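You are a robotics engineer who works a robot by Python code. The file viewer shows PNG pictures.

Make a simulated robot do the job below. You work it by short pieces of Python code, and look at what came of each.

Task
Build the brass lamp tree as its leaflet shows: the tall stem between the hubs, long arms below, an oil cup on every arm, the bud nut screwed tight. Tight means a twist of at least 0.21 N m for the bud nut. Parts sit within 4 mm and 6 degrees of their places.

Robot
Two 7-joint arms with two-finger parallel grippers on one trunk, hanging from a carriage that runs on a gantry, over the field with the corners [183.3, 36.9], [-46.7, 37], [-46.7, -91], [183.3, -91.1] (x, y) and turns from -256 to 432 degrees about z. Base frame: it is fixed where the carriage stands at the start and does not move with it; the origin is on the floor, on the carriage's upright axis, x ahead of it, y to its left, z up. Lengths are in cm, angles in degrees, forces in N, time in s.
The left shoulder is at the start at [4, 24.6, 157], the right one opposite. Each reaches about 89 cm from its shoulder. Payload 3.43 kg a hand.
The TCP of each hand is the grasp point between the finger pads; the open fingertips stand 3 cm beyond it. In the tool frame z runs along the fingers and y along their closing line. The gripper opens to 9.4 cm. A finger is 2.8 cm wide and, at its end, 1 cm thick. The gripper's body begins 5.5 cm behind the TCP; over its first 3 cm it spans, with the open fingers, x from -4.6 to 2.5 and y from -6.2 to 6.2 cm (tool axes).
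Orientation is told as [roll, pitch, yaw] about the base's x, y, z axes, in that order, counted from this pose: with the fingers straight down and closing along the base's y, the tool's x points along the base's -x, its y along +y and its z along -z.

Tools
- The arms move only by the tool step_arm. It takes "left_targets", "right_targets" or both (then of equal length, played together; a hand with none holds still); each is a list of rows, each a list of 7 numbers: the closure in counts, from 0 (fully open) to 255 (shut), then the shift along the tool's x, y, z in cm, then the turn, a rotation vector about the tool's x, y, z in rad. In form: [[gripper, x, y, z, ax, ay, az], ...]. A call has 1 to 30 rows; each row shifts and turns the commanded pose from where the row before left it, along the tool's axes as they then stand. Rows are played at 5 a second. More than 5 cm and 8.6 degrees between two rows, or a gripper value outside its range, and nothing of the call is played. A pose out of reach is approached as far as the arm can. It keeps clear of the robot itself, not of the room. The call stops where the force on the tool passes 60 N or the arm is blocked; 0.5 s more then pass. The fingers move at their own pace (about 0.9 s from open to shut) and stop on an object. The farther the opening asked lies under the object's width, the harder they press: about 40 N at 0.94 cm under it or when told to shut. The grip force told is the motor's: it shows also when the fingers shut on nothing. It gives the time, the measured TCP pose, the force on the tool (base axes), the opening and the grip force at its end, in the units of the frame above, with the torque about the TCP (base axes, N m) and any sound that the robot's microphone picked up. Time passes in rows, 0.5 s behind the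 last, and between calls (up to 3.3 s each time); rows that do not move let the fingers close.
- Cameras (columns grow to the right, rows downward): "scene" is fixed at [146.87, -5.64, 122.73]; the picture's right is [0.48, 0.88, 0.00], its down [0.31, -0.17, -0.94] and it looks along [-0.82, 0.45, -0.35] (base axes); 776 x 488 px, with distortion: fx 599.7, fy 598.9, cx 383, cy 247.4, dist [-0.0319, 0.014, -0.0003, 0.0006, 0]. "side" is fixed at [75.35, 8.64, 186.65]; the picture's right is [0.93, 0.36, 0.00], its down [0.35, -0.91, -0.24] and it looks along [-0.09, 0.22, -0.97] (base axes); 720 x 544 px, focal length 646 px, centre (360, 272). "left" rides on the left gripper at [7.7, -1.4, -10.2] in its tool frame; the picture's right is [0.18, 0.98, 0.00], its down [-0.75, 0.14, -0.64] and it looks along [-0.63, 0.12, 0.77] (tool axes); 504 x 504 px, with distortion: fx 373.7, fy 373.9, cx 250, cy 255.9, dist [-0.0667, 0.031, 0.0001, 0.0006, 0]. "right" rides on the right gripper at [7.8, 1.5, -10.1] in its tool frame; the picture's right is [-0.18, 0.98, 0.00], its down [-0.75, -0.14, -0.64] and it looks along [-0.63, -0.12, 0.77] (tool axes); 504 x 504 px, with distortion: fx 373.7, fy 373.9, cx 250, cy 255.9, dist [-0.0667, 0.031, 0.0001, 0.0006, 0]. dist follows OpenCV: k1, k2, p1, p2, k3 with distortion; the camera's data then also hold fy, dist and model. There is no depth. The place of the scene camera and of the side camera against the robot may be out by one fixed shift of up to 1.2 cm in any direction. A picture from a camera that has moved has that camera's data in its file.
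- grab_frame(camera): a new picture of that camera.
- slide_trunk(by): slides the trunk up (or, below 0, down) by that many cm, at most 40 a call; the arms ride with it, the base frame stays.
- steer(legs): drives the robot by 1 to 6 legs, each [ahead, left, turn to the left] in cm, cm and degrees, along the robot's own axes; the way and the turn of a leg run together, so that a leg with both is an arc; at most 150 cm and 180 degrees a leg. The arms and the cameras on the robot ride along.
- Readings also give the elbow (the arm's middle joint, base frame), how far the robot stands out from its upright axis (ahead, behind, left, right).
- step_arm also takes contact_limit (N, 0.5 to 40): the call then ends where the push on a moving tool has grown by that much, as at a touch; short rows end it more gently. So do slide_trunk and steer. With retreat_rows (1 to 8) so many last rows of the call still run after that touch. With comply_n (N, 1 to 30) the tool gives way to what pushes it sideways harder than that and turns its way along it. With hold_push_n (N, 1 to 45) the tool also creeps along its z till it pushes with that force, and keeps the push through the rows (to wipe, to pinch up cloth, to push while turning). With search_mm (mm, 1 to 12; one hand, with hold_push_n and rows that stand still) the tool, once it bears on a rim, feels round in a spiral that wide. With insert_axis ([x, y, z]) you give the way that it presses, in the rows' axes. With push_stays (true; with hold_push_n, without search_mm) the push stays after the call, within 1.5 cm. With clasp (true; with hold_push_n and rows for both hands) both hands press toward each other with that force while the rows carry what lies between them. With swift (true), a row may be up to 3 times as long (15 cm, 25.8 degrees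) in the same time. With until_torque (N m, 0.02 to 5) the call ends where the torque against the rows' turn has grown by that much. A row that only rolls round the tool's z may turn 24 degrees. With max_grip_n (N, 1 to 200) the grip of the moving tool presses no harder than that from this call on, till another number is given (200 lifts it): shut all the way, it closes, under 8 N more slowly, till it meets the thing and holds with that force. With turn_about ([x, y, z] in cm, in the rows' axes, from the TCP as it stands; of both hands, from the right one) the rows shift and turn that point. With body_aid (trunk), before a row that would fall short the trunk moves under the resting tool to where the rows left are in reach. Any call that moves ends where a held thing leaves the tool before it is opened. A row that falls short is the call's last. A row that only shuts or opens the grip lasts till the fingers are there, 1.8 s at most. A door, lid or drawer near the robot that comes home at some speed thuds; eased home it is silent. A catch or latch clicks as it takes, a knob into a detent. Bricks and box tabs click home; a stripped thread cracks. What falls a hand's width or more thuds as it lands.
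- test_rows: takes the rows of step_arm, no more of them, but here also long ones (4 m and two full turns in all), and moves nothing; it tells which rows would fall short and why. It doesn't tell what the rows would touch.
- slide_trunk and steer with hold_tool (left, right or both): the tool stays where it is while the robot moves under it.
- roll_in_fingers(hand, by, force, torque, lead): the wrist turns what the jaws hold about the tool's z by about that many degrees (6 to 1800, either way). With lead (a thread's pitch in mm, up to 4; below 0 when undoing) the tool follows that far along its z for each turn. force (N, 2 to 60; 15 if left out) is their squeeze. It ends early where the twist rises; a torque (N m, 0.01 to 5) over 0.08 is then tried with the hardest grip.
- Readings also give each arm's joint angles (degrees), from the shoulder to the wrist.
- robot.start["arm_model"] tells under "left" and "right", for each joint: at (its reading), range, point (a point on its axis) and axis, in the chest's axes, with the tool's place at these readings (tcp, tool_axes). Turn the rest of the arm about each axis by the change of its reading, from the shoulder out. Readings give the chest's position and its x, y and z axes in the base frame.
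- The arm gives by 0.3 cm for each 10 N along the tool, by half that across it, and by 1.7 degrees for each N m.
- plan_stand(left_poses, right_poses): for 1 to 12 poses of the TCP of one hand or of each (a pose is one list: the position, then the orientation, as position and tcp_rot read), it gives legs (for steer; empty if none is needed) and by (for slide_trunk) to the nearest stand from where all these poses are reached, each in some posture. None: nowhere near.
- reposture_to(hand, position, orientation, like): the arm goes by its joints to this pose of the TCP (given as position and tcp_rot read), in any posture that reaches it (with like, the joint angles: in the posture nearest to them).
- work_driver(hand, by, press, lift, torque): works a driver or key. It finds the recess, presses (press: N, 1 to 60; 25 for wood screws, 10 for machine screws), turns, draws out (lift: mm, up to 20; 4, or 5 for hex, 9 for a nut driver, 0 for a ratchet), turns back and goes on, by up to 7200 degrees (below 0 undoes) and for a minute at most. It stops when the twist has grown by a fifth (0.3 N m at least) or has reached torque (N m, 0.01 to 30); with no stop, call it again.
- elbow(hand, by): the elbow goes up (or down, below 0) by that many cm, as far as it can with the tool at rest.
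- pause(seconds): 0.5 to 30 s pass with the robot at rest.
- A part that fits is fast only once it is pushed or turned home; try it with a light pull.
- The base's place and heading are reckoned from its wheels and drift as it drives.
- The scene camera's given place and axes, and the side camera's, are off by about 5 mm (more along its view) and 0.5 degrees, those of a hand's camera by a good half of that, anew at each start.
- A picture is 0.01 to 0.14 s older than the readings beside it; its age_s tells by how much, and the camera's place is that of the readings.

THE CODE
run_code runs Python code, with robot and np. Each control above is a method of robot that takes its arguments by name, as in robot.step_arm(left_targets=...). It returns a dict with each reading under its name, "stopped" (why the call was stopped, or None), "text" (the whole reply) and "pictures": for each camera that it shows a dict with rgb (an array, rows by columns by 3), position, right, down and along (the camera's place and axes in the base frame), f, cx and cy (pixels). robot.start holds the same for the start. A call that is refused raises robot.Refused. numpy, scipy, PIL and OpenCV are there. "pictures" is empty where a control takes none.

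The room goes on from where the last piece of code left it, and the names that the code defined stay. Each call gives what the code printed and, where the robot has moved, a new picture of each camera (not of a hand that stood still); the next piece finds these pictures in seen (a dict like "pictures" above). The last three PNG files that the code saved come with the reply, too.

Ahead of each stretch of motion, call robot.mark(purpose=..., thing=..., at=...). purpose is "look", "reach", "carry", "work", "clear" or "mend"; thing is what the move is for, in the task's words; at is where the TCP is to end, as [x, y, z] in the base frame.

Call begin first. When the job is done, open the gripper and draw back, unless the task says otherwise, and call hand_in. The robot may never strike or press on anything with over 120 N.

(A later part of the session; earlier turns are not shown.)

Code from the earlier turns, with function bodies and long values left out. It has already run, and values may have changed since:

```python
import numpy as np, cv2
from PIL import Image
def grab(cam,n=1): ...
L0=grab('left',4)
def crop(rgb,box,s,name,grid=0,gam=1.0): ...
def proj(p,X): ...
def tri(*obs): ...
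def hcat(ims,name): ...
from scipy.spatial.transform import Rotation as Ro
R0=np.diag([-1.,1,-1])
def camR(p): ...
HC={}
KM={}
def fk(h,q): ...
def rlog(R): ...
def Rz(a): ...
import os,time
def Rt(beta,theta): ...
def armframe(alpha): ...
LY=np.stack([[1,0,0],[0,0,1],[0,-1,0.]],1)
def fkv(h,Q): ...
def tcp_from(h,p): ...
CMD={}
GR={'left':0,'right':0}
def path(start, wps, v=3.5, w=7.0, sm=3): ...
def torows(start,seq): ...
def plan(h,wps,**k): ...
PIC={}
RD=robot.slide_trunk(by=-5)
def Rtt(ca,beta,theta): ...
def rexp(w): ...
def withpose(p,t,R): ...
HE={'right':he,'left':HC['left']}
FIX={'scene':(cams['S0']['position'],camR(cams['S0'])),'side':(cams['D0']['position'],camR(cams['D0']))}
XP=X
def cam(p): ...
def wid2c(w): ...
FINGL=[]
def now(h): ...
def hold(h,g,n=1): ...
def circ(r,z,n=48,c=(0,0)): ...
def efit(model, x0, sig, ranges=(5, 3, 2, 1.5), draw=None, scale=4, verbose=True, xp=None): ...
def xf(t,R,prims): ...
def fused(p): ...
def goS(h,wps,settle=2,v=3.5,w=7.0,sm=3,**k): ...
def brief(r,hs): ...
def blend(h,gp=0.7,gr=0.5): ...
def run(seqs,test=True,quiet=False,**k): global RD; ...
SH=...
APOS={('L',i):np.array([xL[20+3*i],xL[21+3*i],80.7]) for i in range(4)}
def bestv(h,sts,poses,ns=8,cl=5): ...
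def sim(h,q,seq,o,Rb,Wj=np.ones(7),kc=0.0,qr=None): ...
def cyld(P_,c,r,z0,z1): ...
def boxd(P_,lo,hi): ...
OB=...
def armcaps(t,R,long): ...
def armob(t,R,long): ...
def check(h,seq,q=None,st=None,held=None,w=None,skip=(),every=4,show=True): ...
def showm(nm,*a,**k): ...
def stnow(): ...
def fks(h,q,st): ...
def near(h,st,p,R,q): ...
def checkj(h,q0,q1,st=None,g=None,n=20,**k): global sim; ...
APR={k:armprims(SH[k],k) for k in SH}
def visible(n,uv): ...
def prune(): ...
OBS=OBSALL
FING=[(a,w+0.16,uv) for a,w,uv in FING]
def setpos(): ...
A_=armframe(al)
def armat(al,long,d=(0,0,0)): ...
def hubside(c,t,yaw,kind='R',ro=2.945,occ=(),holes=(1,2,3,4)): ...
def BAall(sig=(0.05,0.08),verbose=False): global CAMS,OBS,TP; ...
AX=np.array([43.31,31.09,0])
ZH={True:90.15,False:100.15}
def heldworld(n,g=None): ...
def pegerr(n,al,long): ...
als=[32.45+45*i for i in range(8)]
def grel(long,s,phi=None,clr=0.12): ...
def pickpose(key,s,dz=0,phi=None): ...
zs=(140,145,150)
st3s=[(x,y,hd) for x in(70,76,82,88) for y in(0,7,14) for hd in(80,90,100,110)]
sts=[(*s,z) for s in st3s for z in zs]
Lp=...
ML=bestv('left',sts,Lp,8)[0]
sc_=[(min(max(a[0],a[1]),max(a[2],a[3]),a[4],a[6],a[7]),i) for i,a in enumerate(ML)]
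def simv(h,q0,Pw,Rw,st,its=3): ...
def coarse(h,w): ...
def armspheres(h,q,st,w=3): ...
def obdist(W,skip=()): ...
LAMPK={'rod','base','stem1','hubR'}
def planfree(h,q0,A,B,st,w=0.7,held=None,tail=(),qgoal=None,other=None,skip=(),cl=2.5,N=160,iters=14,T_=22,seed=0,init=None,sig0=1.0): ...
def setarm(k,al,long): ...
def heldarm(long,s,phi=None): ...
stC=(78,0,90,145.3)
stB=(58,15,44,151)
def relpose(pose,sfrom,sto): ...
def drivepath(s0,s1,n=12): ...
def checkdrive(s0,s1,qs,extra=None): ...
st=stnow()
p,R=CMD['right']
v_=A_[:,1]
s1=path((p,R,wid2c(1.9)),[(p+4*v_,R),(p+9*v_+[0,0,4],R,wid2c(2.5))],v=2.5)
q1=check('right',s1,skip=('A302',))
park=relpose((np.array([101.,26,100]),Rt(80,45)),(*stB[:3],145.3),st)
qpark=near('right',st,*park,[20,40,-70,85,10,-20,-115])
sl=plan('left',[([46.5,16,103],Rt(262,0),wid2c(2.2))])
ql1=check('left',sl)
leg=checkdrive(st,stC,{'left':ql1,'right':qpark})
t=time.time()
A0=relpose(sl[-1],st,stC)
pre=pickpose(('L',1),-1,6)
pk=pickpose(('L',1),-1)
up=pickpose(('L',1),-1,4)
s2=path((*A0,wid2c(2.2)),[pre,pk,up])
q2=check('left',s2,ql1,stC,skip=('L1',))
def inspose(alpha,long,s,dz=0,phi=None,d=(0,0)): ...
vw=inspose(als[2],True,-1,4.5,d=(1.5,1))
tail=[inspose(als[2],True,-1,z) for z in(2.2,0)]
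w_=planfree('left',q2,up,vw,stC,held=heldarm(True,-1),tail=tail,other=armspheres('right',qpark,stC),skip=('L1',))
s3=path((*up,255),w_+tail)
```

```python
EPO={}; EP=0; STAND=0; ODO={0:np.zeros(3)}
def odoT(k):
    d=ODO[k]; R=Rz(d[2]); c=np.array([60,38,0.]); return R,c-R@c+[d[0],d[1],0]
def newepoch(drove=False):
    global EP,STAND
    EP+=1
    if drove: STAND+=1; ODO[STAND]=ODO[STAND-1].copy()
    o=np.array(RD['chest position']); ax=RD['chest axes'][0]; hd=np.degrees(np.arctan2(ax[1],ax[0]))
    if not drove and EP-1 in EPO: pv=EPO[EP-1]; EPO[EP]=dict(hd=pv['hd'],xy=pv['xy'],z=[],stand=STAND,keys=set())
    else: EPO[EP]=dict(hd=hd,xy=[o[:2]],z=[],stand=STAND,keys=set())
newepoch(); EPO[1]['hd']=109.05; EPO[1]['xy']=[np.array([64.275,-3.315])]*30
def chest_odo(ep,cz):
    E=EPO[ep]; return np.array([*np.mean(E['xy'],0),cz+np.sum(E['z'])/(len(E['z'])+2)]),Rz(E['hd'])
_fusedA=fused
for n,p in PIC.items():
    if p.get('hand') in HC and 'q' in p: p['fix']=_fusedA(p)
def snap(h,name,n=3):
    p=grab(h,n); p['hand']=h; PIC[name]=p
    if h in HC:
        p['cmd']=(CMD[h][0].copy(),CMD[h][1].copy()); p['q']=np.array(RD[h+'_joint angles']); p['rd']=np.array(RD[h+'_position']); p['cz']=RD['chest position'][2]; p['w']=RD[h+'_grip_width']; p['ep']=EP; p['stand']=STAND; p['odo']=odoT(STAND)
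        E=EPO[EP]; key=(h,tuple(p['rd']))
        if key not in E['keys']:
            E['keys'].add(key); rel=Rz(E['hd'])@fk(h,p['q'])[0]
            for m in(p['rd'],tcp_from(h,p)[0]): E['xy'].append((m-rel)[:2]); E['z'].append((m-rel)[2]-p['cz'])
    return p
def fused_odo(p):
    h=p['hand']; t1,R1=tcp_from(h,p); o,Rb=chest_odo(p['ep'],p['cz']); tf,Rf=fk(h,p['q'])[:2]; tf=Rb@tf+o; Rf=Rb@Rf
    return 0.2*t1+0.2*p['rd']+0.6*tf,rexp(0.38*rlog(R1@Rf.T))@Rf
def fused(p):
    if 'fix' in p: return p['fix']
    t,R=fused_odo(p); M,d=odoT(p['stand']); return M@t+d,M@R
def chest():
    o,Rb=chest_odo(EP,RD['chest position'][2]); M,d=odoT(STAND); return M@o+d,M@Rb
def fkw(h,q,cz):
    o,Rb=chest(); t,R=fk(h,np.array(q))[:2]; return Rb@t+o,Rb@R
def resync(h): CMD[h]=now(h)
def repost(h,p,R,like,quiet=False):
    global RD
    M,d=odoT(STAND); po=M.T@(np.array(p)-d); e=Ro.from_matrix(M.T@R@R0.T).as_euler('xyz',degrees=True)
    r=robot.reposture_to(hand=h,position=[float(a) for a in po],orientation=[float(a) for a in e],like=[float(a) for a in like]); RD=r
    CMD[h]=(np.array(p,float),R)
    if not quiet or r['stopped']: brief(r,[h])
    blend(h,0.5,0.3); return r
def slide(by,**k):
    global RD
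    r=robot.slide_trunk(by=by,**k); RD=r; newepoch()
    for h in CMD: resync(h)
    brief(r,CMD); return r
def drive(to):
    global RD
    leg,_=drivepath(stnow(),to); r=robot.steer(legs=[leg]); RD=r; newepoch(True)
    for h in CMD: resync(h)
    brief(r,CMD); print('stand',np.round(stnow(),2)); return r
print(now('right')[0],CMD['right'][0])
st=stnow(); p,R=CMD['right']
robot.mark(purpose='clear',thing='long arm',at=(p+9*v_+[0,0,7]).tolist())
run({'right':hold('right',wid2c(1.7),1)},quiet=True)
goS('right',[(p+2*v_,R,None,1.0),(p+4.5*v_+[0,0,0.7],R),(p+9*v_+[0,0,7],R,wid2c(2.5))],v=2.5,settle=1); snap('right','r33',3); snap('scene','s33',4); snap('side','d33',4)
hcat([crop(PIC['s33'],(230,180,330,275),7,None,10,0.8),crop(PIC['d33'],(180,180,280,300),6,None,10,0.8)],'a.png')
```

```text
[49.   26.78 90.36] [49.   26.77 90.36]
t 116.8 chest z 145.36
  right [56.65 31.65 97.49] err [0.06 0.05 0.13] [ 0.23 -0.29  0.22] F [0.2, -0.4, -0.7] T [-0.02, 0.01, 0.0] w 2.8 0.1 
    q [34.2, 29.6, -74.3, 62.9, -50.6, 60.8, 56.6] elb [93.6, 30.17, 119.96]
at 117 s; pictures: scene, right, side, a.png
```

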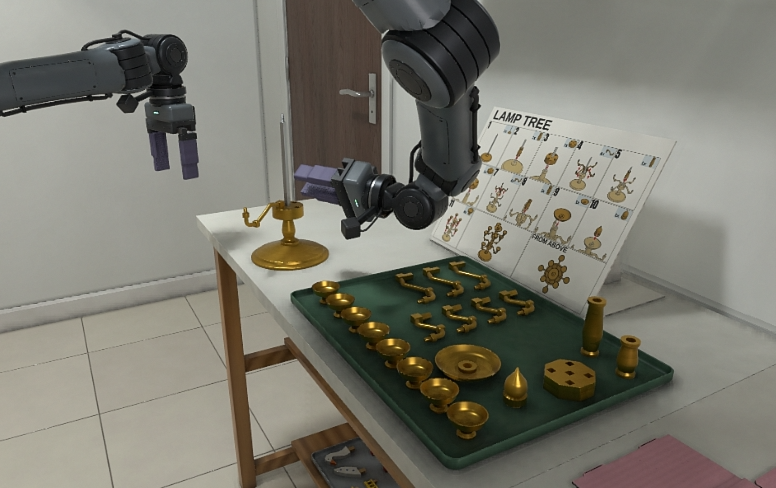

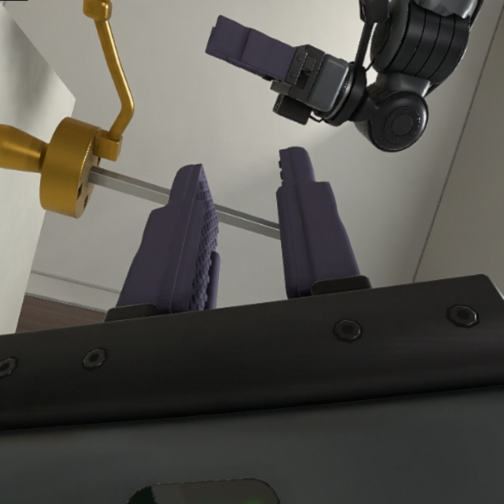

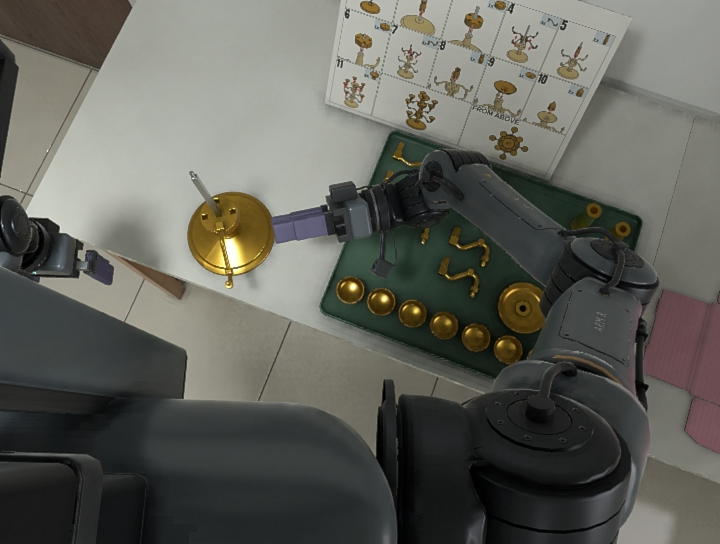

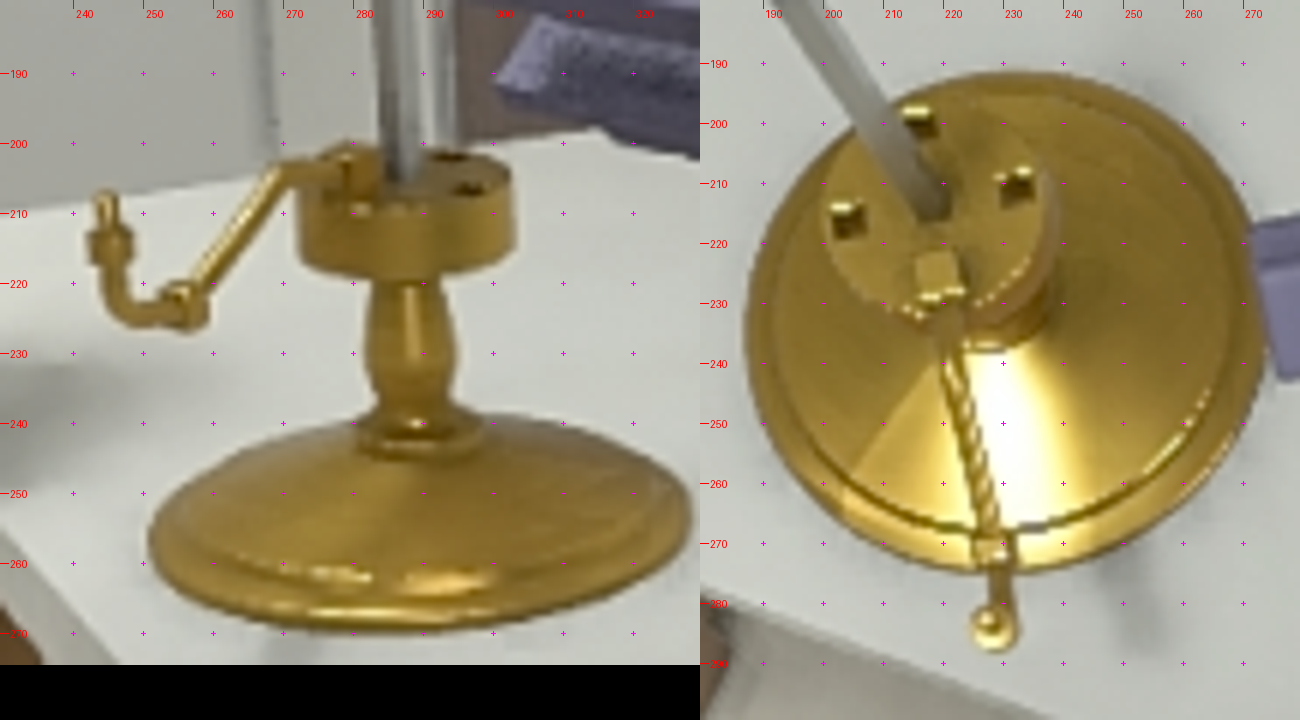

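```python
def socket(al,long): A=armframe(al); return AX+[0,0,ZH[long]]+2.2*A[:,0],A
def fitseated(n,al,long,draw=None,x0=(0,0,0,0,0.04,0),ranges=(6,4,2,1.5),sig=(.1,.1,.2,.02,.06,.05),occ=None):
    c=cam(n); t,A=socket(al,long)
    oc=[np.vstack([circ(3.2,ZH[long],24,AX[:2]),circ(3.2,ZH[long]-2,24,AX[:2])])] if occ is None else occ
    x=efit(lambda x:[(c,xf(t+A@x[:3],A@rexp(x[3:6]),APR[long][1:]),'gold',oc)],x0,sig,ranges=ranges,draw=draw,verbose=False)
    print('seat',al,'shift',x[:3],'turn',np.degrees(x[3:6])); return t+A@x[:3],A@rexp(x[3:6])
fitseated('r33',302.45,True,'a.png')
crop(PIC['r33'],(20,80,160,240),6,'b.png',10,0.8)
```

```text
seat 302.45 shift [-0.03 -0.01  0.05] turn [-0.6   2.37  0.58]
at 117 s; pictures: a.png, b.png
```

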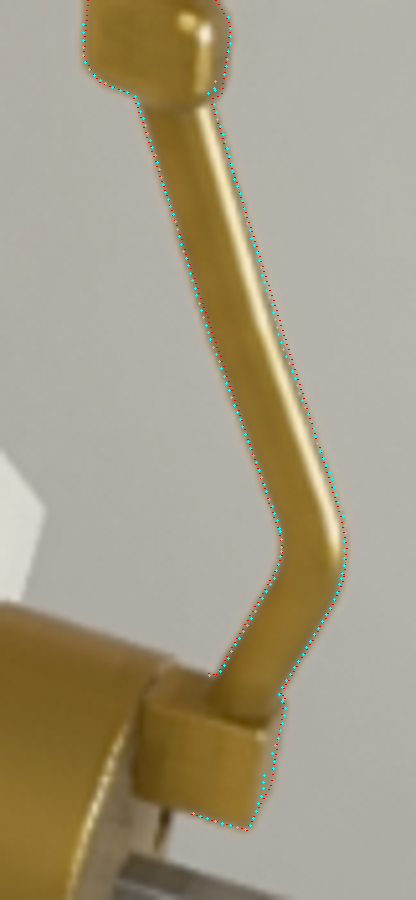

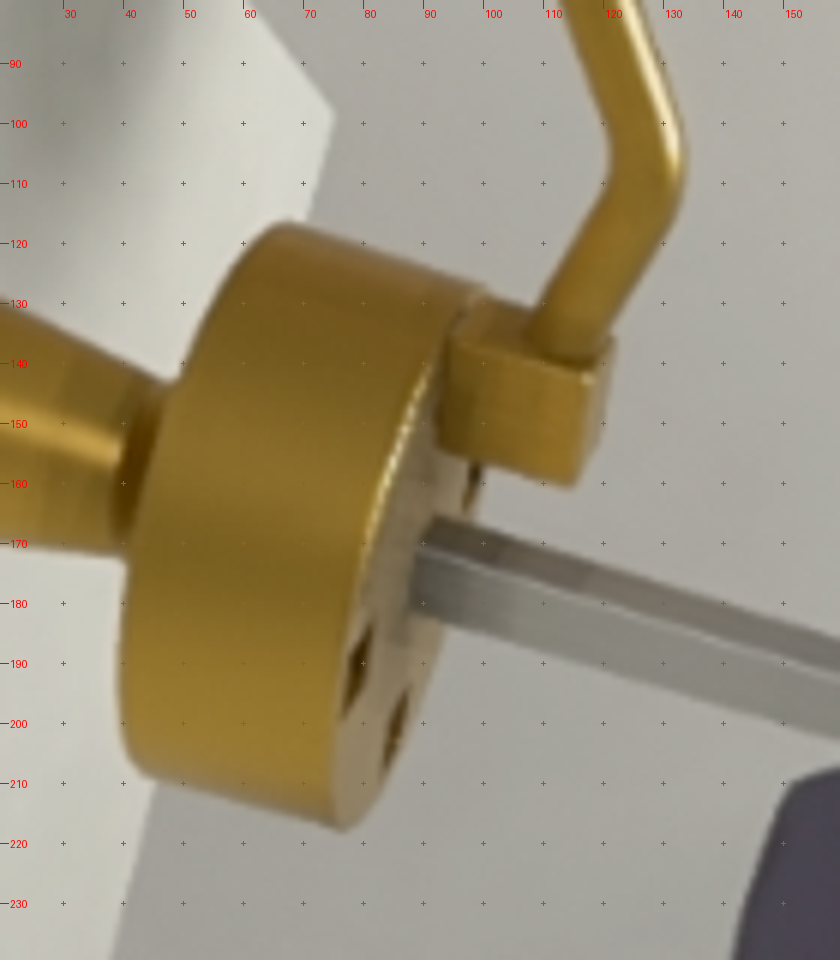

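```python
checkj('right',RD['right_joint angles'],qpark)
robot.mark(purpose='clear',thing='long arm',at=park[0].tolist())
repost('right',*park,qpark)
robot.mark(purpose='reach',thing='long arm',at=pickpose(('L',1),-1)[0].tolist())
resync('left'); snap('left','l2',3)
sl=plan('left',[([47,17.5,101.5],Rt(265,0),wid2c(2.2))]); ql1=check('left',sl); checkdrive(stnow(),stC,{'left':ql1,'right':RD['right_joint angles']})
run({'left':sl+sl[-1:]*2}); snap('left','l3',4); snap('right','r34',3)
drive(stC); snap('left','l4',4); snap('right','r35',3)
hcat([Image.fromarray(PIC[n]['rgb'][:330]) for n in('l3','r34')],'a.png')
```

```text
rows 21 min margin 23 (j4 row 20) max err 0.00 end q [  21.   70.  -72.  121.   -2.  -25. -123.] elbow [113.  24. 132.] max dq 9
   near: 
   tcp [[57, 32, 98], [59, 32, 94], [61, 34, 93], [65, 36, 94], [68, 39, 96], [72, 40, 100]]
t 120.9 chest z 145.32
  right [ 72.52  40.34 100.08] err [0.09 0.02 0.03] [ 0.15 -0.21  0.07] F [0.3, -0.5, 0.1] T [-0.01, -0.01, -0.01] w 2.8 0.1 
    q [20.7, 70.0, -71.7, 120.9, -1.8, -25.6, -122.7] elb [113.6, 24.08, 132.31]
 rows 8 min margin 7 (j6 row 7) max err 0.00 end q [ -19.    9.  -30.  129.   -7. -108.   14.] elbow [ 39. -17. 113.] max dq 6
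   near: 
 drive left [ 6.  5.  5.  5.  5.  6.  7.  8. 10. 11. 13. 15. 17.] end tcp [ 68.47  25.32 101.5 ]
 drive right [22. 22. 22. 22. 22. 22. 22. 22. 22. 23. 23. 24. 25.] end tcp [100.08  38.63 100.07]
Traceback (most recent call last):
  File "code72", line 8, in <module>
    run({'left':sl+sl[-1:]*2}); snap('left','l3',4); snap('right','r34',3)
    ~~~^^^^^^^^^^^^^^^^^^^^^^^
  File "code39", line 13, in run
    if not t.startswith('every row is in reach'): raise RuntimeError('TEST: '+t)
                                                  ^^^^^^^^^^^^^^^^^^^^^^^^^^^^^^
RuntimeError: TEST: left hand would fall short: row 4, 5, 6, 7, 8 (row 4: the arm would meet the robot's body; short by 2.1 cm and 3.0 degrees; another posture of the arm reaches the last pose; with body_aid the robot looks for a place from which the rows are in reach)
at 121 s; pictures: scene, right, side
```

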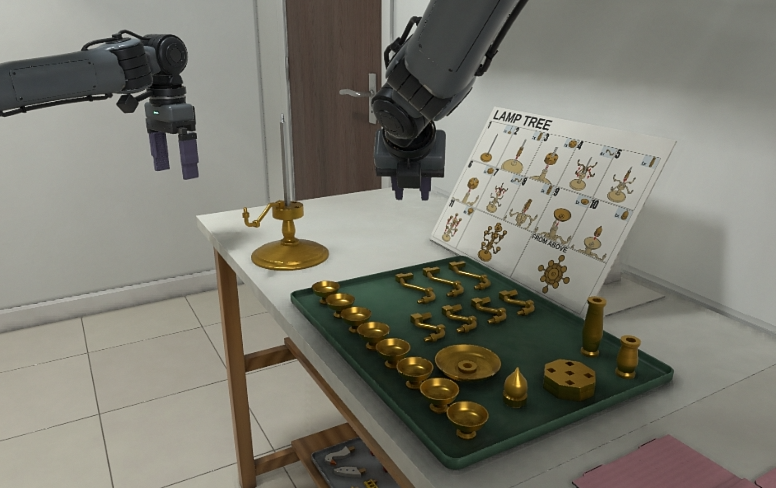

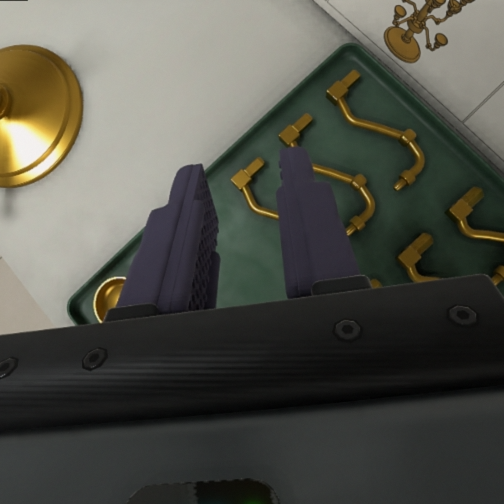

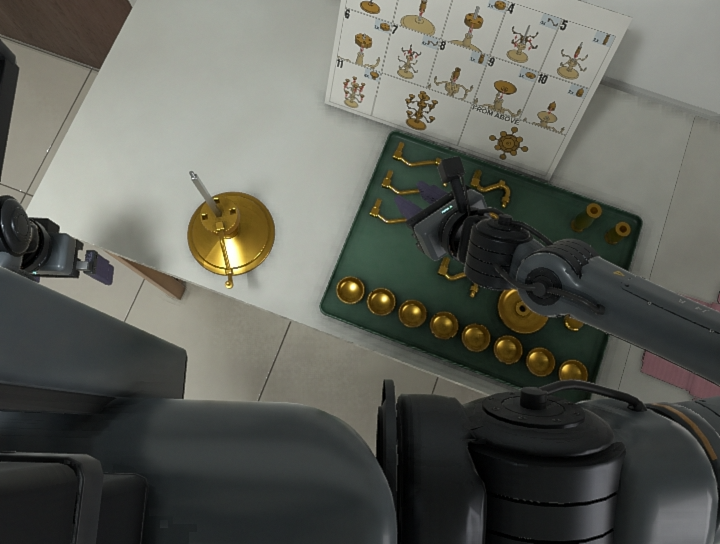

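```python
import re
def probe(h,tgt,n=28):
    p,R=CMD[h]; sq=path((p,R,GR[h]),[tgt],v=np.linalg.norm(tgt[0]-p)/n+1e-6,w=50,sm=1)[:30]
    t=robot.test_rows(**{h+'_targets':torows(CMD[h],sq)})['text']; m=re.search(r'row (\d+)',t)
    if t.startswith('every'): i=len(sq)-1
    else: i=int(m.group(1))-1
    o,Rb=chest(); q,e,pw=sim(h,RD[h+'_joint angles'],sq[:i+1],o,Rb)[-1]; pc=(pw-o)@Rb
    print('tcp',(Rb.T@(sq[i][0]-o)).round(0),'q',q.round(0),'elb',pc[3].round(0),'w5',pc[4].round(0),'w6',pc[5].round(0),'|',t[t.find('('):][:70] if m and not t.startswith('every') else 'OK')
o,Rb=chest(); Rl=CMD['left'][1]
for rel in([28,0,-47],[28,0,-55],[28,0,-65],[35,-5,-47],[42,-10,-47],[50,-10,-50],[20,10,-60],[35,-15,-60]):
    probe('left',(o+Rb@np.array(rel,float),Rl))
```

```text
tcp [ 28.   0. -47.] q [  -5.    6.  -46.  112.    1. -104.   45.] elb [  3.  26. -34.] w5 [ 23.   5. -30.] w6 [ 28.   0. -28.] | OK
tcp [ 28.   0. -55.] q [ -5.   6. -47. 100.   7. -92.  41.] elb [  3.  26. -34.] w5 [ 22.   5. -36.] w6 [ 28.   0. -36.] | OK
tcp [ 28.   0. -65.] q [ -6.   1. -44.  80.  13. -75.  31.] elb [  3.  23. -34.] w5 [ 22.   4. -44.] w6 [ 28.   0. -46.] | OK
tcp [ 35.  -5. -47.] q [   5.   -4.  -45.   97.    3. -103.   41.] elb [  9.  20. -33.] w5 [ 29.   0. -30.] w6 [ 35.  -5. -28.] | OK
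tcp [ 41.  -7. -47.] q [  13.  -11.  -41.   84.    5. -100.   37.] elb [ 14.  16. -32.] w5 [ 35.  -3. -29.] w6 [ 41.  -7. -28.] | (row 26: the arm would meet the robot's body; short by 1.5 cm and 0.0 
tcp [ 46.  -3. -49.] q [ 16. -11. -33.  76.   6. -96.  29.] elb [ 16.  17. -31.] w5 [ 39.   0. -31.] w6 [ 46.  -3. -30.] | (row 23: the arm would meet the robot's body; short by 1.3 cm and 0.0 
tcp [ 20.  10. -60.] q [-23.  17. -40. 108.  13. -79.  29.] elb [ -7.  32. -31.] w5 [ 13.  14. -40.] w6 [ 20.  10. -41.] | OK
tcp [ 34. -10. -59.] q [  8. -11. -49.  70.   9. -83.  41.] elb [ 11.  16. -32.] w5 [ 28.  -5. -39.] w6 [ 34. -10. -40.] | (row 25: the arm would meet the robot's body; short by 1.5 cm and 0.0
at 121 s; pictures: scene, side
```

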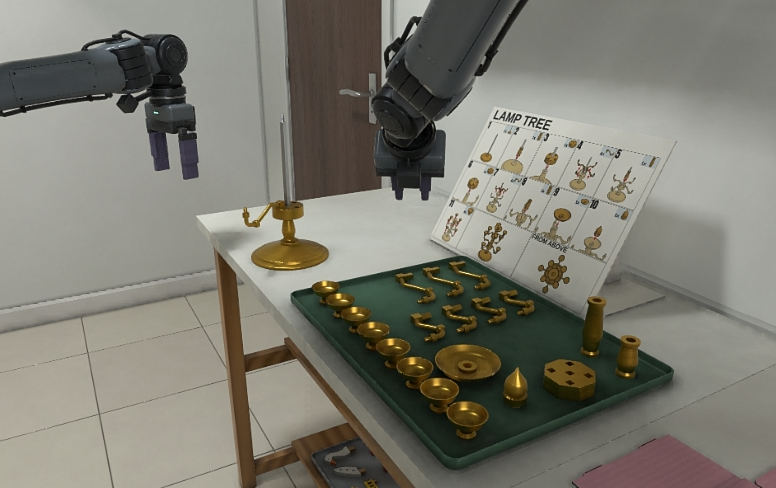

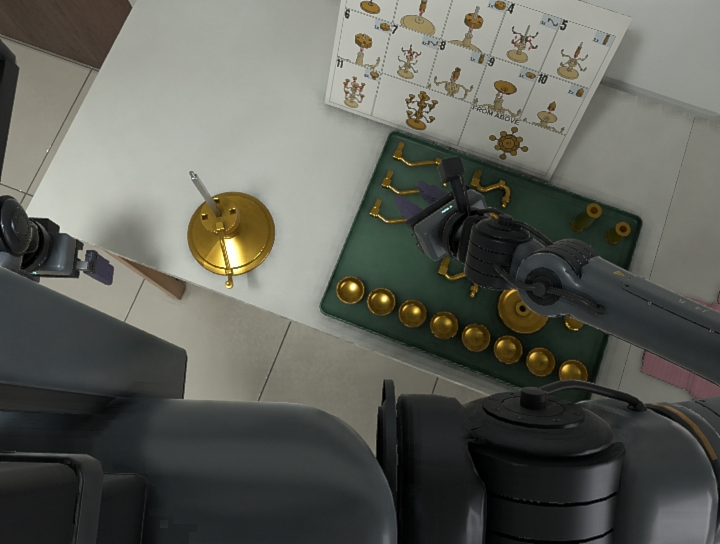

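```python
sl=plan('left',[([48,18,102],Rtt(262,100,14),wid2c(2.2))]); ql1=check('left',sl); checkdrive(stnow(),stC,{'left':ql1,'right':RD['right_joint angles']})
run({'left':sl+sl[-1:]*2}); snap('left','l3',4); snap('right','r34',3)
drive(stC); snap('left','l4',4); snap('right','r35',3)
hcat([Image.fromarray(PIC[n]['rgb'][:330]) for n in('l2','l3')],'a.png')
```

```text
rows 8 min margin 11 (j4 row 5) max err 0.00 end q [-14.  24. -42. 133. -12. -95.  32.] elbow [ 30. -17. 114.] max dq 9
   near: 
 drive left [ 5.  5.  5.  5.  6.  7.  8. 10. 11. 13. 15. 16. 19.] end tcp [ 69.58  25.46 102.  ]
 drive right [22. 22. 22. 22. 22. 22. 22. 22. 22. 23. 23. 24. 25.] end tcp [100.08  38.63 100.07]
t 123.1 chest z 145.32
  left [ 47.96  18.03 101.87] err [-0.04  0.03 -0.13] [-0.2   0.03  0.01] F [0.6, 0.14, -0.01] T [-0.03, 0.0, 0.0] w 2.56 0.1 
    q [-14.2, 24.2, -41.8, 132.5, -11.4, -94.9, 31.6] elb [30.12, -16.65, 113.91]
t 125.0 chest z 145.43
  left [ 68.88  25.43 101.96] err [0. 0. 0.] [0. 0. 0.] F [-0.1, -0.5, 0.1] T [-0.01, 0.0, -0.03] w 2.56 0.0 
    q [-14.3, 24.1, -41.7, 132.5, -11.3, -94.9, 31.5] elb [40.86, -1.85, 113.93]
  right [ 99.25  38.62 100.1 ] err [0. 0. 0.] [0. 0. 0.] F [-0.7, -0.5, 0.0] T [-0.01, 0.0, -0.01] w 2.8 0.1 
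    q [20.6, 69.9, -71.7, 120.9, -1.8, -25.6, -122.6] elb [132.88, 10.38, 132.13]
stand [ 77.47  -0.05  90.32 145.38]
at 125 s; pictures: scene, right, left, side, a.png
```

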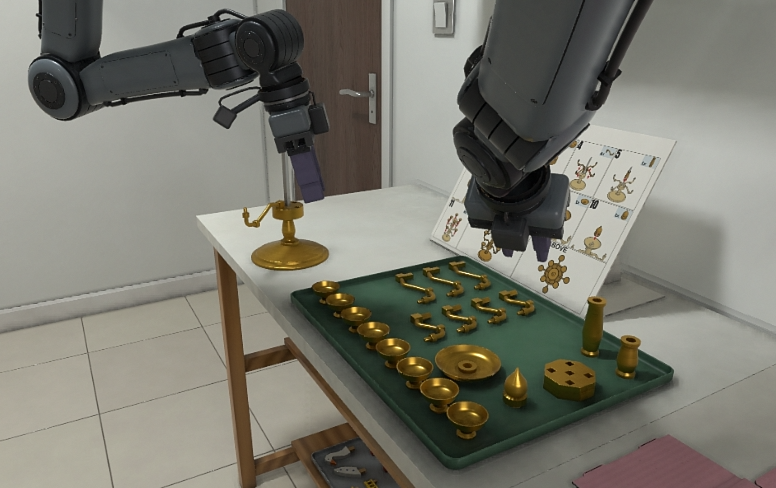

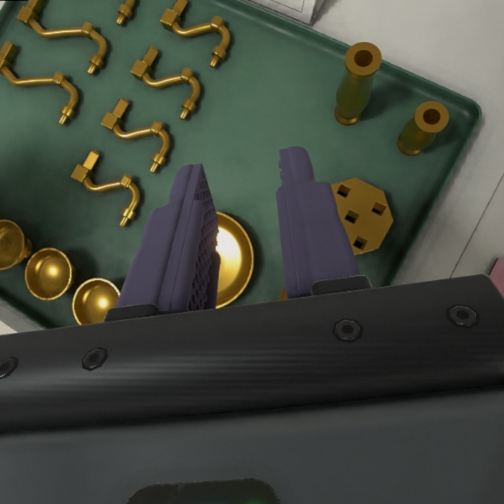

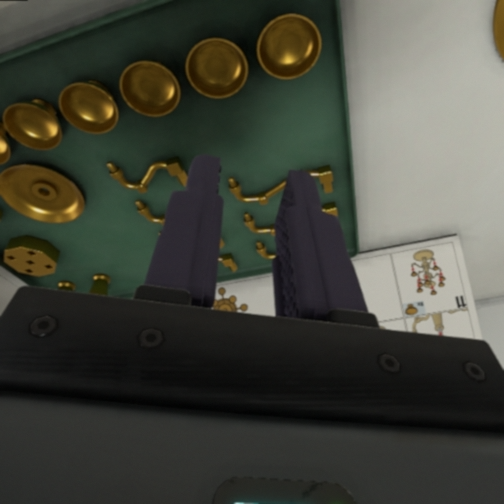

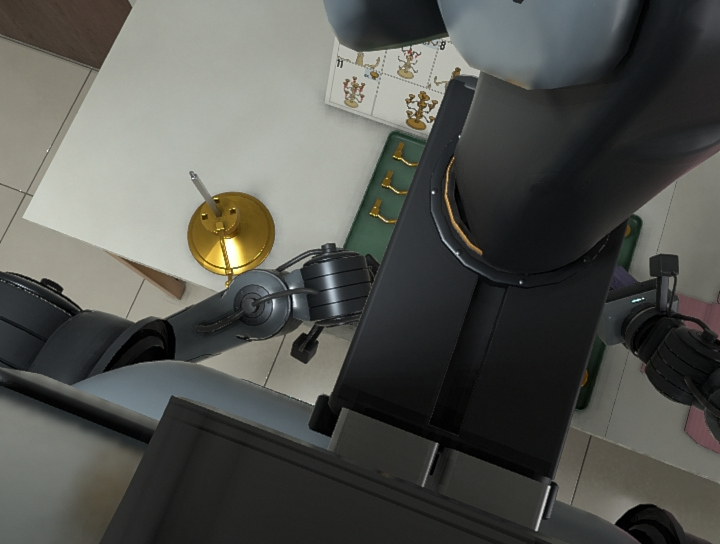

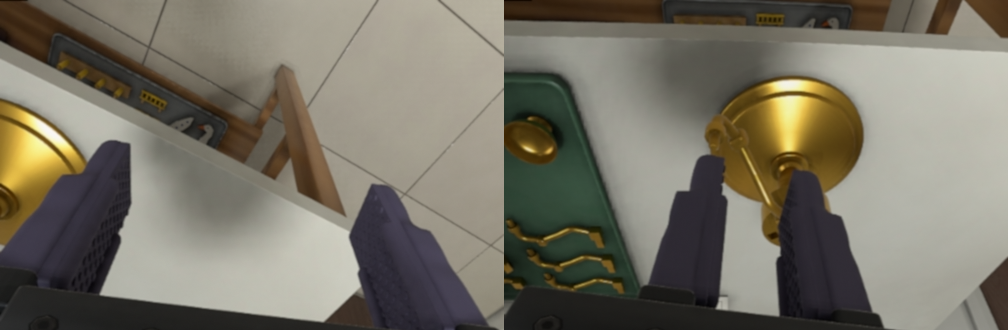

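```python
def BA(sig=(0.05,0.08),verbose=True):
    global XP
    names=sorted({k for o in OBS.values() for k in o}); hv_=[v for v in OBS if PIC[v]['hand'] in HC]; ni={k:i for i,k in enumerate(names)}
    X0=[XP[k] if k in XP else tri(*[(cam(v),OBS[v][k]) for v in OBS if k in OBS[v]])[0] for k in names]
    fz={v:(PIC[v]['fix'],0) if 'fix' in PIC[v] else (fused_odo(PIC[v]),PIC[v]['stand']) for v in hv_}; NS=STAND; NB=26+3*NS; NP=NB+6*len(hv_); c0=np.array([60,38,0.])
    def unpack(x):
        he={'right':(HC['right'][0]+x[0:3],rexp(x[3:6]/50)@HC['right'][1]),'left':(HC['left'][0]+x[20:23],rexp(x[23:26]/50)@HC['left'][1])}; cams={}; tp={}
        for i,v in enumerate(hv_):
            (t,R),k=fz[v]
            if k: d=x[23+3*k:26+3*k]; M=rexp([0,0,np.radians(d[2])]); t=M@(t-c0)+c0+[d[0],d[1],0]; R=M@R
            d=x[NB+6*i:NB+6+6*i]; t=t+d[:3]; R=rexp(d[3:]/50)@R; e=he[PIC[v]['hand']]
            cams[v]=withpose(PIC[v],t+R@e[0],R@e[1]); tp[v]=(t,R)
        for i,v in enumerate(['S0','D0']):
            d=x[6+6*i:12+6*i]; cams[v]=withpose(PIC[v],PIC[v]['position']+d[:3],rexp(d[3:]/50)@camR(PIC[v]))
        return he,cams,x[NP:].reshape(-1,3),tp
    OI={v:([ni[k] for k in o],np.array(list(o.values()))) for v,o in OBS.items()}
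    def resid(x):
        he,cams,X,_=unpack(x); r=[((proj(cams[v],X[i])-u)/0.3).ravel() for v,(i,u) in OI.items()]
        for h,FF in(('right',FING),('left',FINGL)):
            if FF: r.append(((proj(withpose(PIC['r4'],*he[h]),[[sx*x[18],sy*w/2,x[19]] for (sx,sy),w,uv in FF])-np.array([f[2] for f in FF]))/1.2).ravel())
        r+=[x[:3]/0.4,x[3:6]/50/np.radians(0.35),x[20:23]/0.4,x[23:26]/50/np.radians(0.35),x[6:18]/3,[(x[18]-1.38)/0.05,(x[19]-3.0)/0.1],x[26:NB]/2]
        d=x[NB:NP].reshape(-1,6); r+=[(d/np.r_[[sig[0]]*3,[50*np.radians(sig[1])]*3]).ravel()]
        return np.concatenate(r)
    x0=np.r_[np.zeros(18),1.38,3.0,np.zeros(6),np.ravel([ODO[k] for k in range(1,NS+1)]),np.zeros(6*len(hv_)),np.ravel(X0)]
    for h,i in(('right',0),('left',20)): x0[i:i+3]=HE[h][0]-HC[h][0]; x0[i+3:i+6]=50*rlog(HE[h][1]@HC[h][1].T)
    for i,v in enumerate(['scene','side']): p=PIC[['S0','D0'][i]]; x0[6+6*i:9+6*i]=FIX[v][0]-p['position']; x0[9+6*i:12+6*i]=50*rlog(FIX[v][1]@camR(p).T)
    m=len(resid(x0)); rowview=[];rowpt=[]
    for v,(i,u) in OI.items(): rowview+=[hv_.index(v) if v in hv_ else -1]*(2*len(i)); rowpt+=list(np.repeat(i,2))
    no=len(rowview); rowview=np.array(rowview+[-1]*(m-no-6*len(hv_))+list(np.repeat(np.arange(len(hv_)),6))); rowpt=np.array(rowpt)
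    def jac(x):
        f=resid(x); J=np.zeros((m,len(x))); e=1e-5
        for j in range(NB): y=x.copy(); y[j]+=e; J[:,j]=(resid(y)-f)/e
        ii=np.nonzero(rowview>=0)[0]
        for j in range(6): y=x.copy(); y[NB+j:NP:6]+=e; J[ii,NB+6*rowview[ii]+j]=((resid(y)-f)/e)[ii]
        for j in range(3): y=x.copy(); y[NP+j::3]+=e; J[np.arange(no),NP+3*rowpt+j]=((resid(y)-f)/e)[:no]
        return J
    x=x0.copy()
    for it in range(12):
        f=resid(x); w=np.ones(m); w[:no]=(1+f[:no]**2)**-0.25; J=jac(x)*w[:,None]; A=J.T@J+1e-6*np.eye(len(x)); dx=np.linalg.solve(A,-J.T@(f*w)); x+=dx
        if np.abs(dx).max()<2e-3: break
    he,cams,X,tp=unpack(x); XP.update(dict(zip(names,X))); sd=np.sqrt(np.diag(np.linalg.inv(A)))
    HE.update(he); FIX.update({'scene':(cams['S0']['position'],camR(cams['S0'])),'side':(cams['D0']['position'],camR(cams['D0']))})
    for k in range(1,NS+1): ODO[k]=x[23+3*k:26+3*k].copy()
    print('cost %.0f/%d'%((f*f*w*w).sum()/2,m),'heR',x[:3],np.degrees(x[3:6]/50),'heL',x[20:23],np.degrees(x[23:26]/50),'sd',sd[20:23],np.degrees(sd[23:26]/50),'fing',x[18:20],'odo',x[26:NB],sd[26:NB])
    for i,v in enumerate(hv_[-5:] if verbose else []):
        e=proj(cams[v],X[OI[v][0]])-OI[v][1]; t,R=fused(PIC[v]); print('  ',v,len(OI[v][0]),'rms %.2f'%np.sqrt((e**2).mean()),tp[v][0]-t,np.degrees(rlog(tp[v][1]@R.T)))
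    return cams,tp
def coarsereg(n,keys,rng=(10,6,3,1.5),draw=None):
    c=cam(n)
    def cc(x): return withpose(c,c['position']+x[:3],rexp(x[3:6])@camR(c))
    x=efit(lambda x:[(cc(x),xf(APOS[k],LY,APR[k[0]=='L']),'gold',()) for k in keys],np.zeros(6),[.5,.5,.2,.004,.004,.01],ranges=rng,draw=draw); return cc(x)
def addarm(n,k,c=None):
    c=cam(n) if c is None else c; L=k[0]=='L'; sh=SH[L]
    kp={'b':[0,0,0.65],'k':[sh[6],0,sh[17]],'c':[sh[10],0,1.8]}
    if sum(visible(n,proj(c,APOS[k]+LY@v)) for v in kp.values())<2: return
    x=efit(lambda x:[(c,xf(APOS[k]+x[:3],LY@rexp(x[3:6]),APR[L]),'gold',())],np.zeros(6),[.3,.3,.3,.01,.03,.01],ranges=(3,2,1.5),verbose=False)
    for a,v in kp.items():
        uv=proj(c,APOS[k]+x[:3]+LY@rexp(x[3:6])@v)
        if visible(n,uv): OBS.setdefault(n,{})['%s%d%s'%(*k,a)]=uv
def addcirc(n,name,P,r,c=None,mode='any',ranges=(5,3,1.5)):
    c=cam(n) if c is None else c; uv=proj(c,circ(r,P[2],24,P[:2]))
    if np.mean([visible(n,u) for u in uv])<0.7: return
    x=efit(lambda x:[(c,[circ(r,x[2],48,x[:2])],mode,())],P,[.4,.4,.3],ranges=ranges,verbose=False); OBS.setdefault(n,{})[name]=proj(c,x); return x
LEFTON=[k for k in APOS if k!=('L',0)]
c35=coarsereg('r35',LEFTON,draw='a.png'); c4=coarsereg('l4',LEFTON,draw='b.png'); c3=coarsereg('l3',LEFTON[:3])
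hcat([crop(L0,(90,130,150,250),6,None,10,0.6),crop(L0,(335,170,395,290),6,None,10,0.6),crop(PIC['l4'],(180,145,320,275),5.5,None,10,0.6)],'c.png')
```

```text
fit n 1247 rms 0.30 x [0.101, 0.03, 0.002, -0.001, -0.001, -0.0] sd [0.023, 0.043, 0.033, 0.001, 0.001, 0.001]
fit n 555 rms 0.34 x [-0.207, -0.054, 0.113, 0.005, 0.002, -0.006] sd [0.088, 0.051, 0.057, 0.002, 0.002, 0.001]
fit n 416 rms 0.29 x [-0.275, -0.328, 0.365, 0.002, 0.002, -0.001] sd [0.141, 0.079, 0.121, 0.002, 0.002, 0.002]
at 125 s; pictures: a.png, b.png, c.png
```

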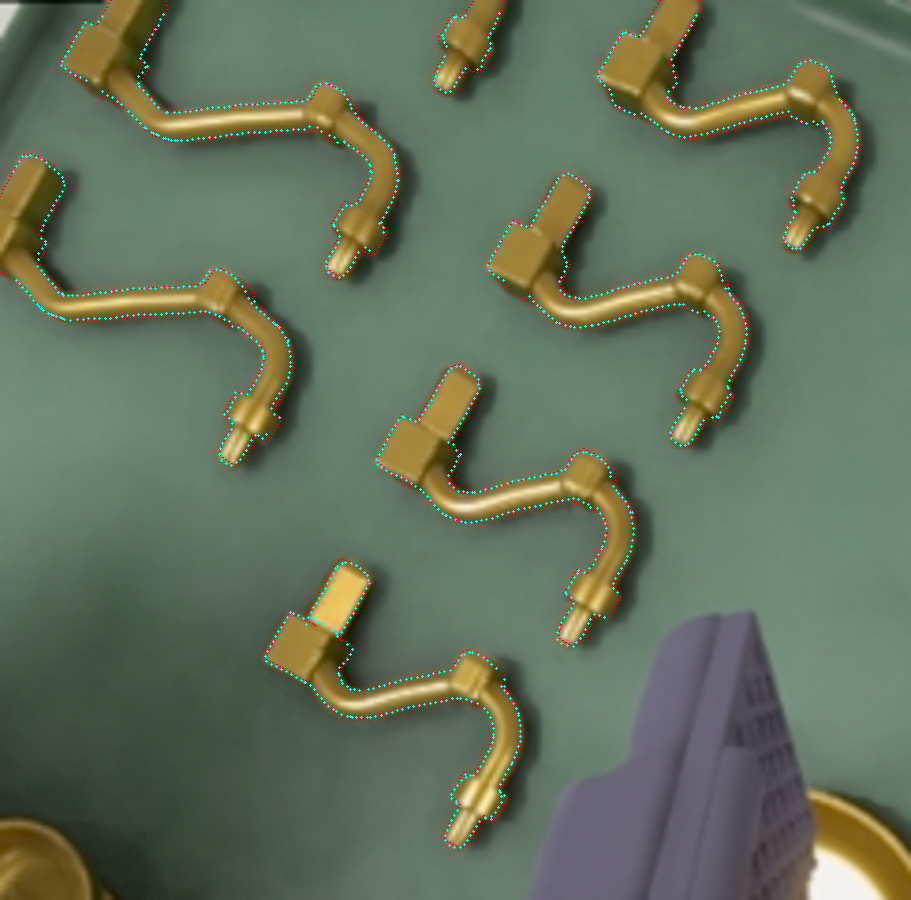

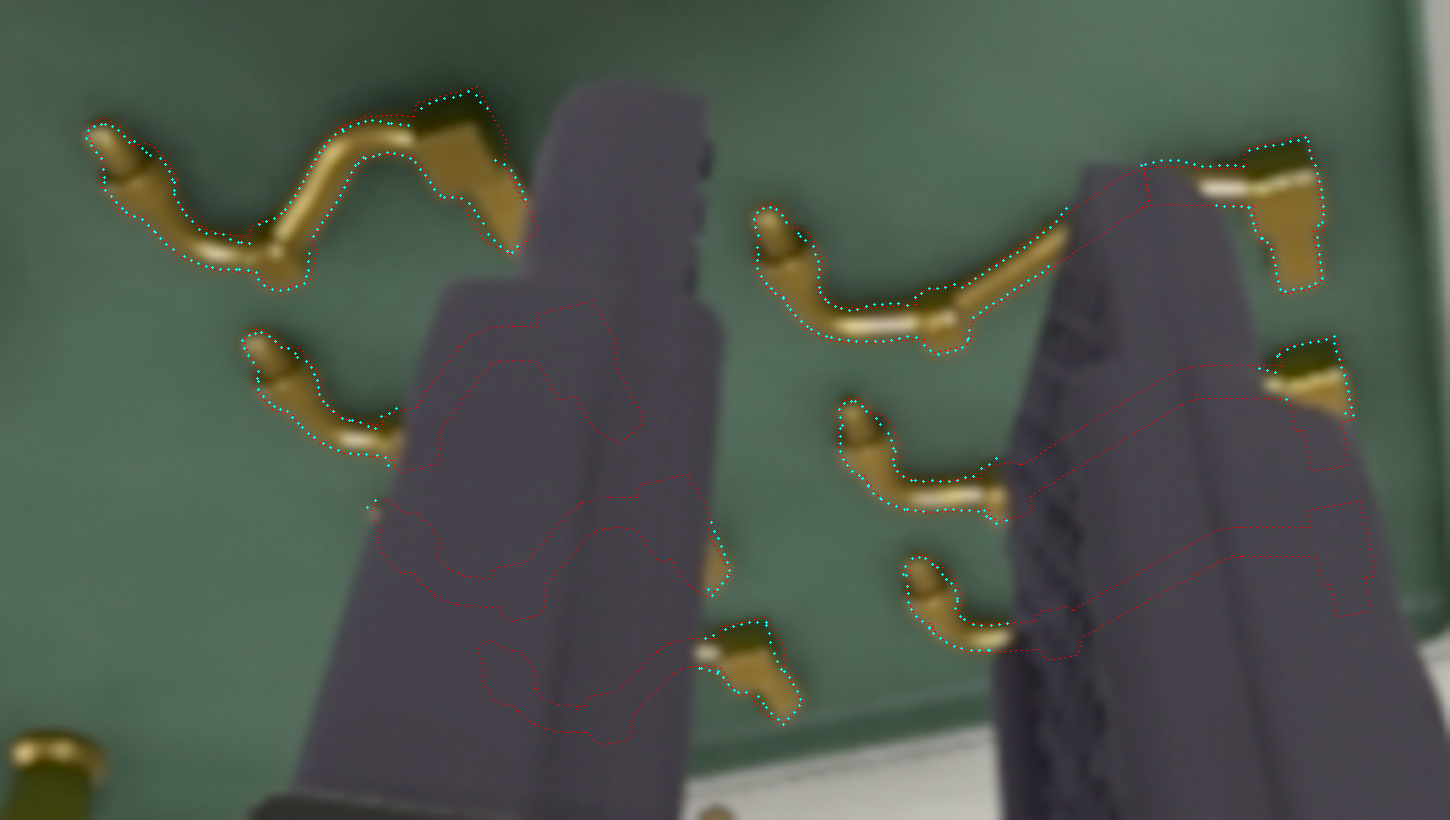

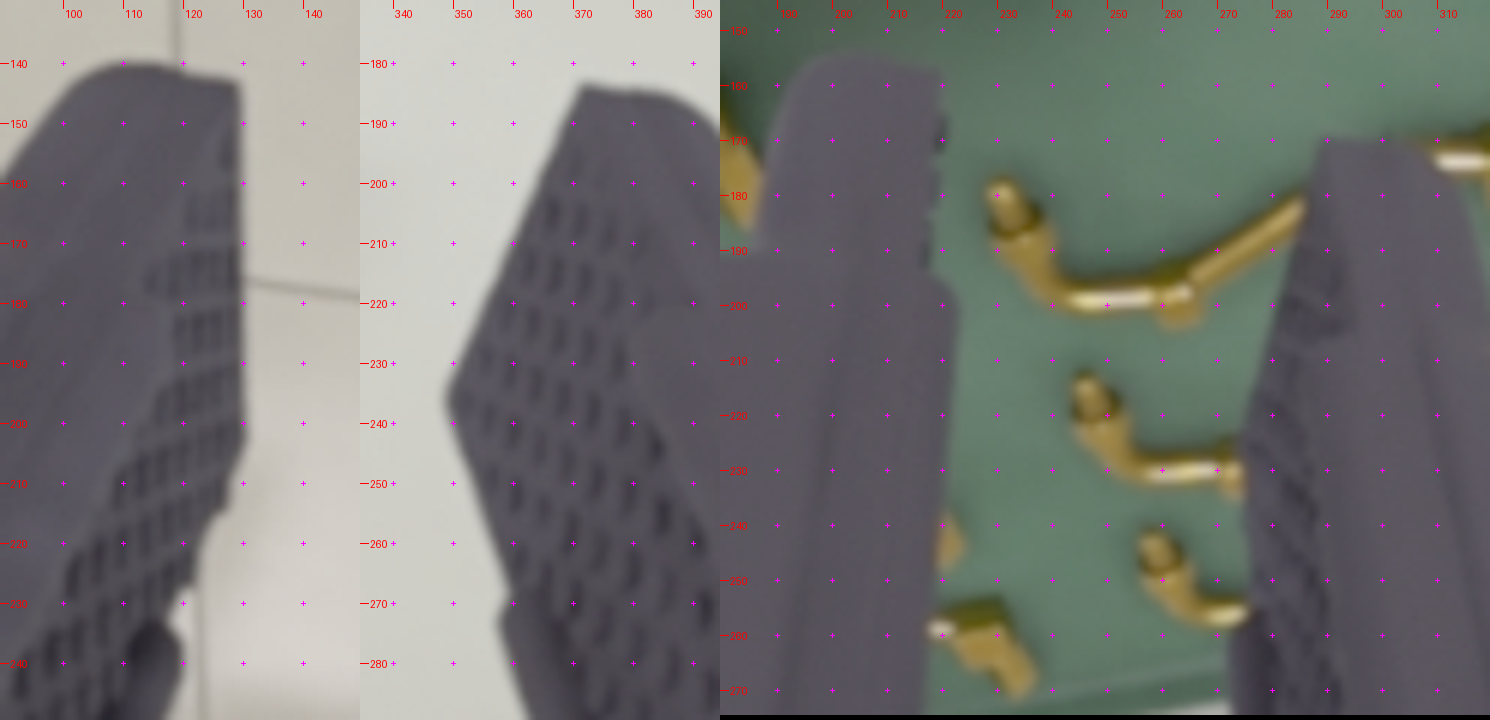

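```python
FINGL=[((1,-1),9.55,(129.3,142.8)),((-1,-1),9.55,(130.3,203)),((1,1),9.55,(371.3,183.2)),((-1,1),9.55,(348.7,236)),((1,-1),2.72,(219.5,157.3)),((1,1),2.72,(288.7,169.5))]
for n,c in(('r35',c35),('l4',c4),('l3',c3),('r34',None)):
    for k in LEFTON: addarm(n,k,c)
CUP3=[np.array([66.3+5.4*i,28.5,82.95]) for i in range(8)]
for n,c in(('r35',c35),('l4',c4),('l3',c3),('r2',None),('r26',None),('D0',None)):
    for i in range(8):
        c_=cam(n) if c is None else c
        if n=='D0':
            x=efit(lambda x:[(c_,[circ(2.25,82.95,48,x[:2])],'gold',())],CUP3[i][:2],[.4,.4],ranges=(3,1.5),verbose=False); OBS[n]['c%d'%i]=proj(c_,[*x,82.95]); print(x,end=' ')
        else: addcirc(n,'c%d'%i,CUP3[i],2.25,c_,'gold')
addcirc('r35','stemT',XP['stemT'],0.61,c35,'dark'); addcirc('r35','stem2',XP['stem2'],0.61,c35,'dark')
t=time.time(); BAall(verbose=True); print(time.time()-t); print([XP.get('c%d'%i) for i in range(8)])
for h in CMD: resync(h)
setpos()
for k in APOS: APOS[k][2]=80.93
pre=pickpose(('L',1),-1,5.5)
sq=plan('left',[pre]); sq+=sq[-1:]*2; check('left',sq)
run({'left':sq}); snap('left','l5',4)
```

```text
[66.28 28.47] [71.71 28.49] [77.11 28.46] [82.52 28.44] [87.84 28.34] [93.3  28.35] [98.73 28.34] [104.15  28.32] cost 67/693 heR [-0.52 -0.03 -0.1 ] [ 0.02  0.17 -0.19] heL [ 0.1   0.05 -0.23] [-0.21 -0.19  0.15] sd [0.04 0.04 0.07] [0.12 0.12 0.1 ] fing [1.38 2.94] odo [0.07 0.03 0.02] [0.05 0.06 0.08]
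   r29 4 rms 0.13 [0.02 0.02 0.  ] [ 0.01 -0.   -0.01]
   r35 20 rms 0.06 [ 0.01 -0.   -0.  ] [ 0.02 -0.01  0.05]
   l4 13 rms 0.12 [-0.01  0.    0.  ] [ 0.01  0.02 -0.04]
   l3 9 rms 0.16 [-0.01 -0.02  0.02] [ 0.   -0.    0.04]
   r34 6 rms 0.09 [ 0.05  0.03 -0.02] [ 0.01 -0.05 -0.  ]
0.9374728202819824
[array([66.23, 28.52, 83.02]), array([71.64, 28.5 , 83.05]), array([77.06, 28.48, 83.02]), array([82.46, 28.45, 83.05]), array([87.75, 28.32, 83.26]), None, None, None]
 rows 11 min margin 13 (j4 row 0) max err 0.00 end q [  7.  -2. -20.  81. -24. -88. -19.] elbow [ 55.  11. 112.] max dq 10
   near: 
t 127.2 chest z 145.43
  left [69.59 43.21 88.94] err [ 0.13  0.08 -0.01] [-0.   -0.2  -0.19] F [0.13, -0.13, -0.41] T [0.01, 0.0, 0.02] w 2.56 0.1 
    q [7.0, -1.8, -19.3, 81.1, -24.4, -88.1, -19.2] elb [55.1, 11.13, 111.88]
at 127 s; pictures: scene, left, side
```

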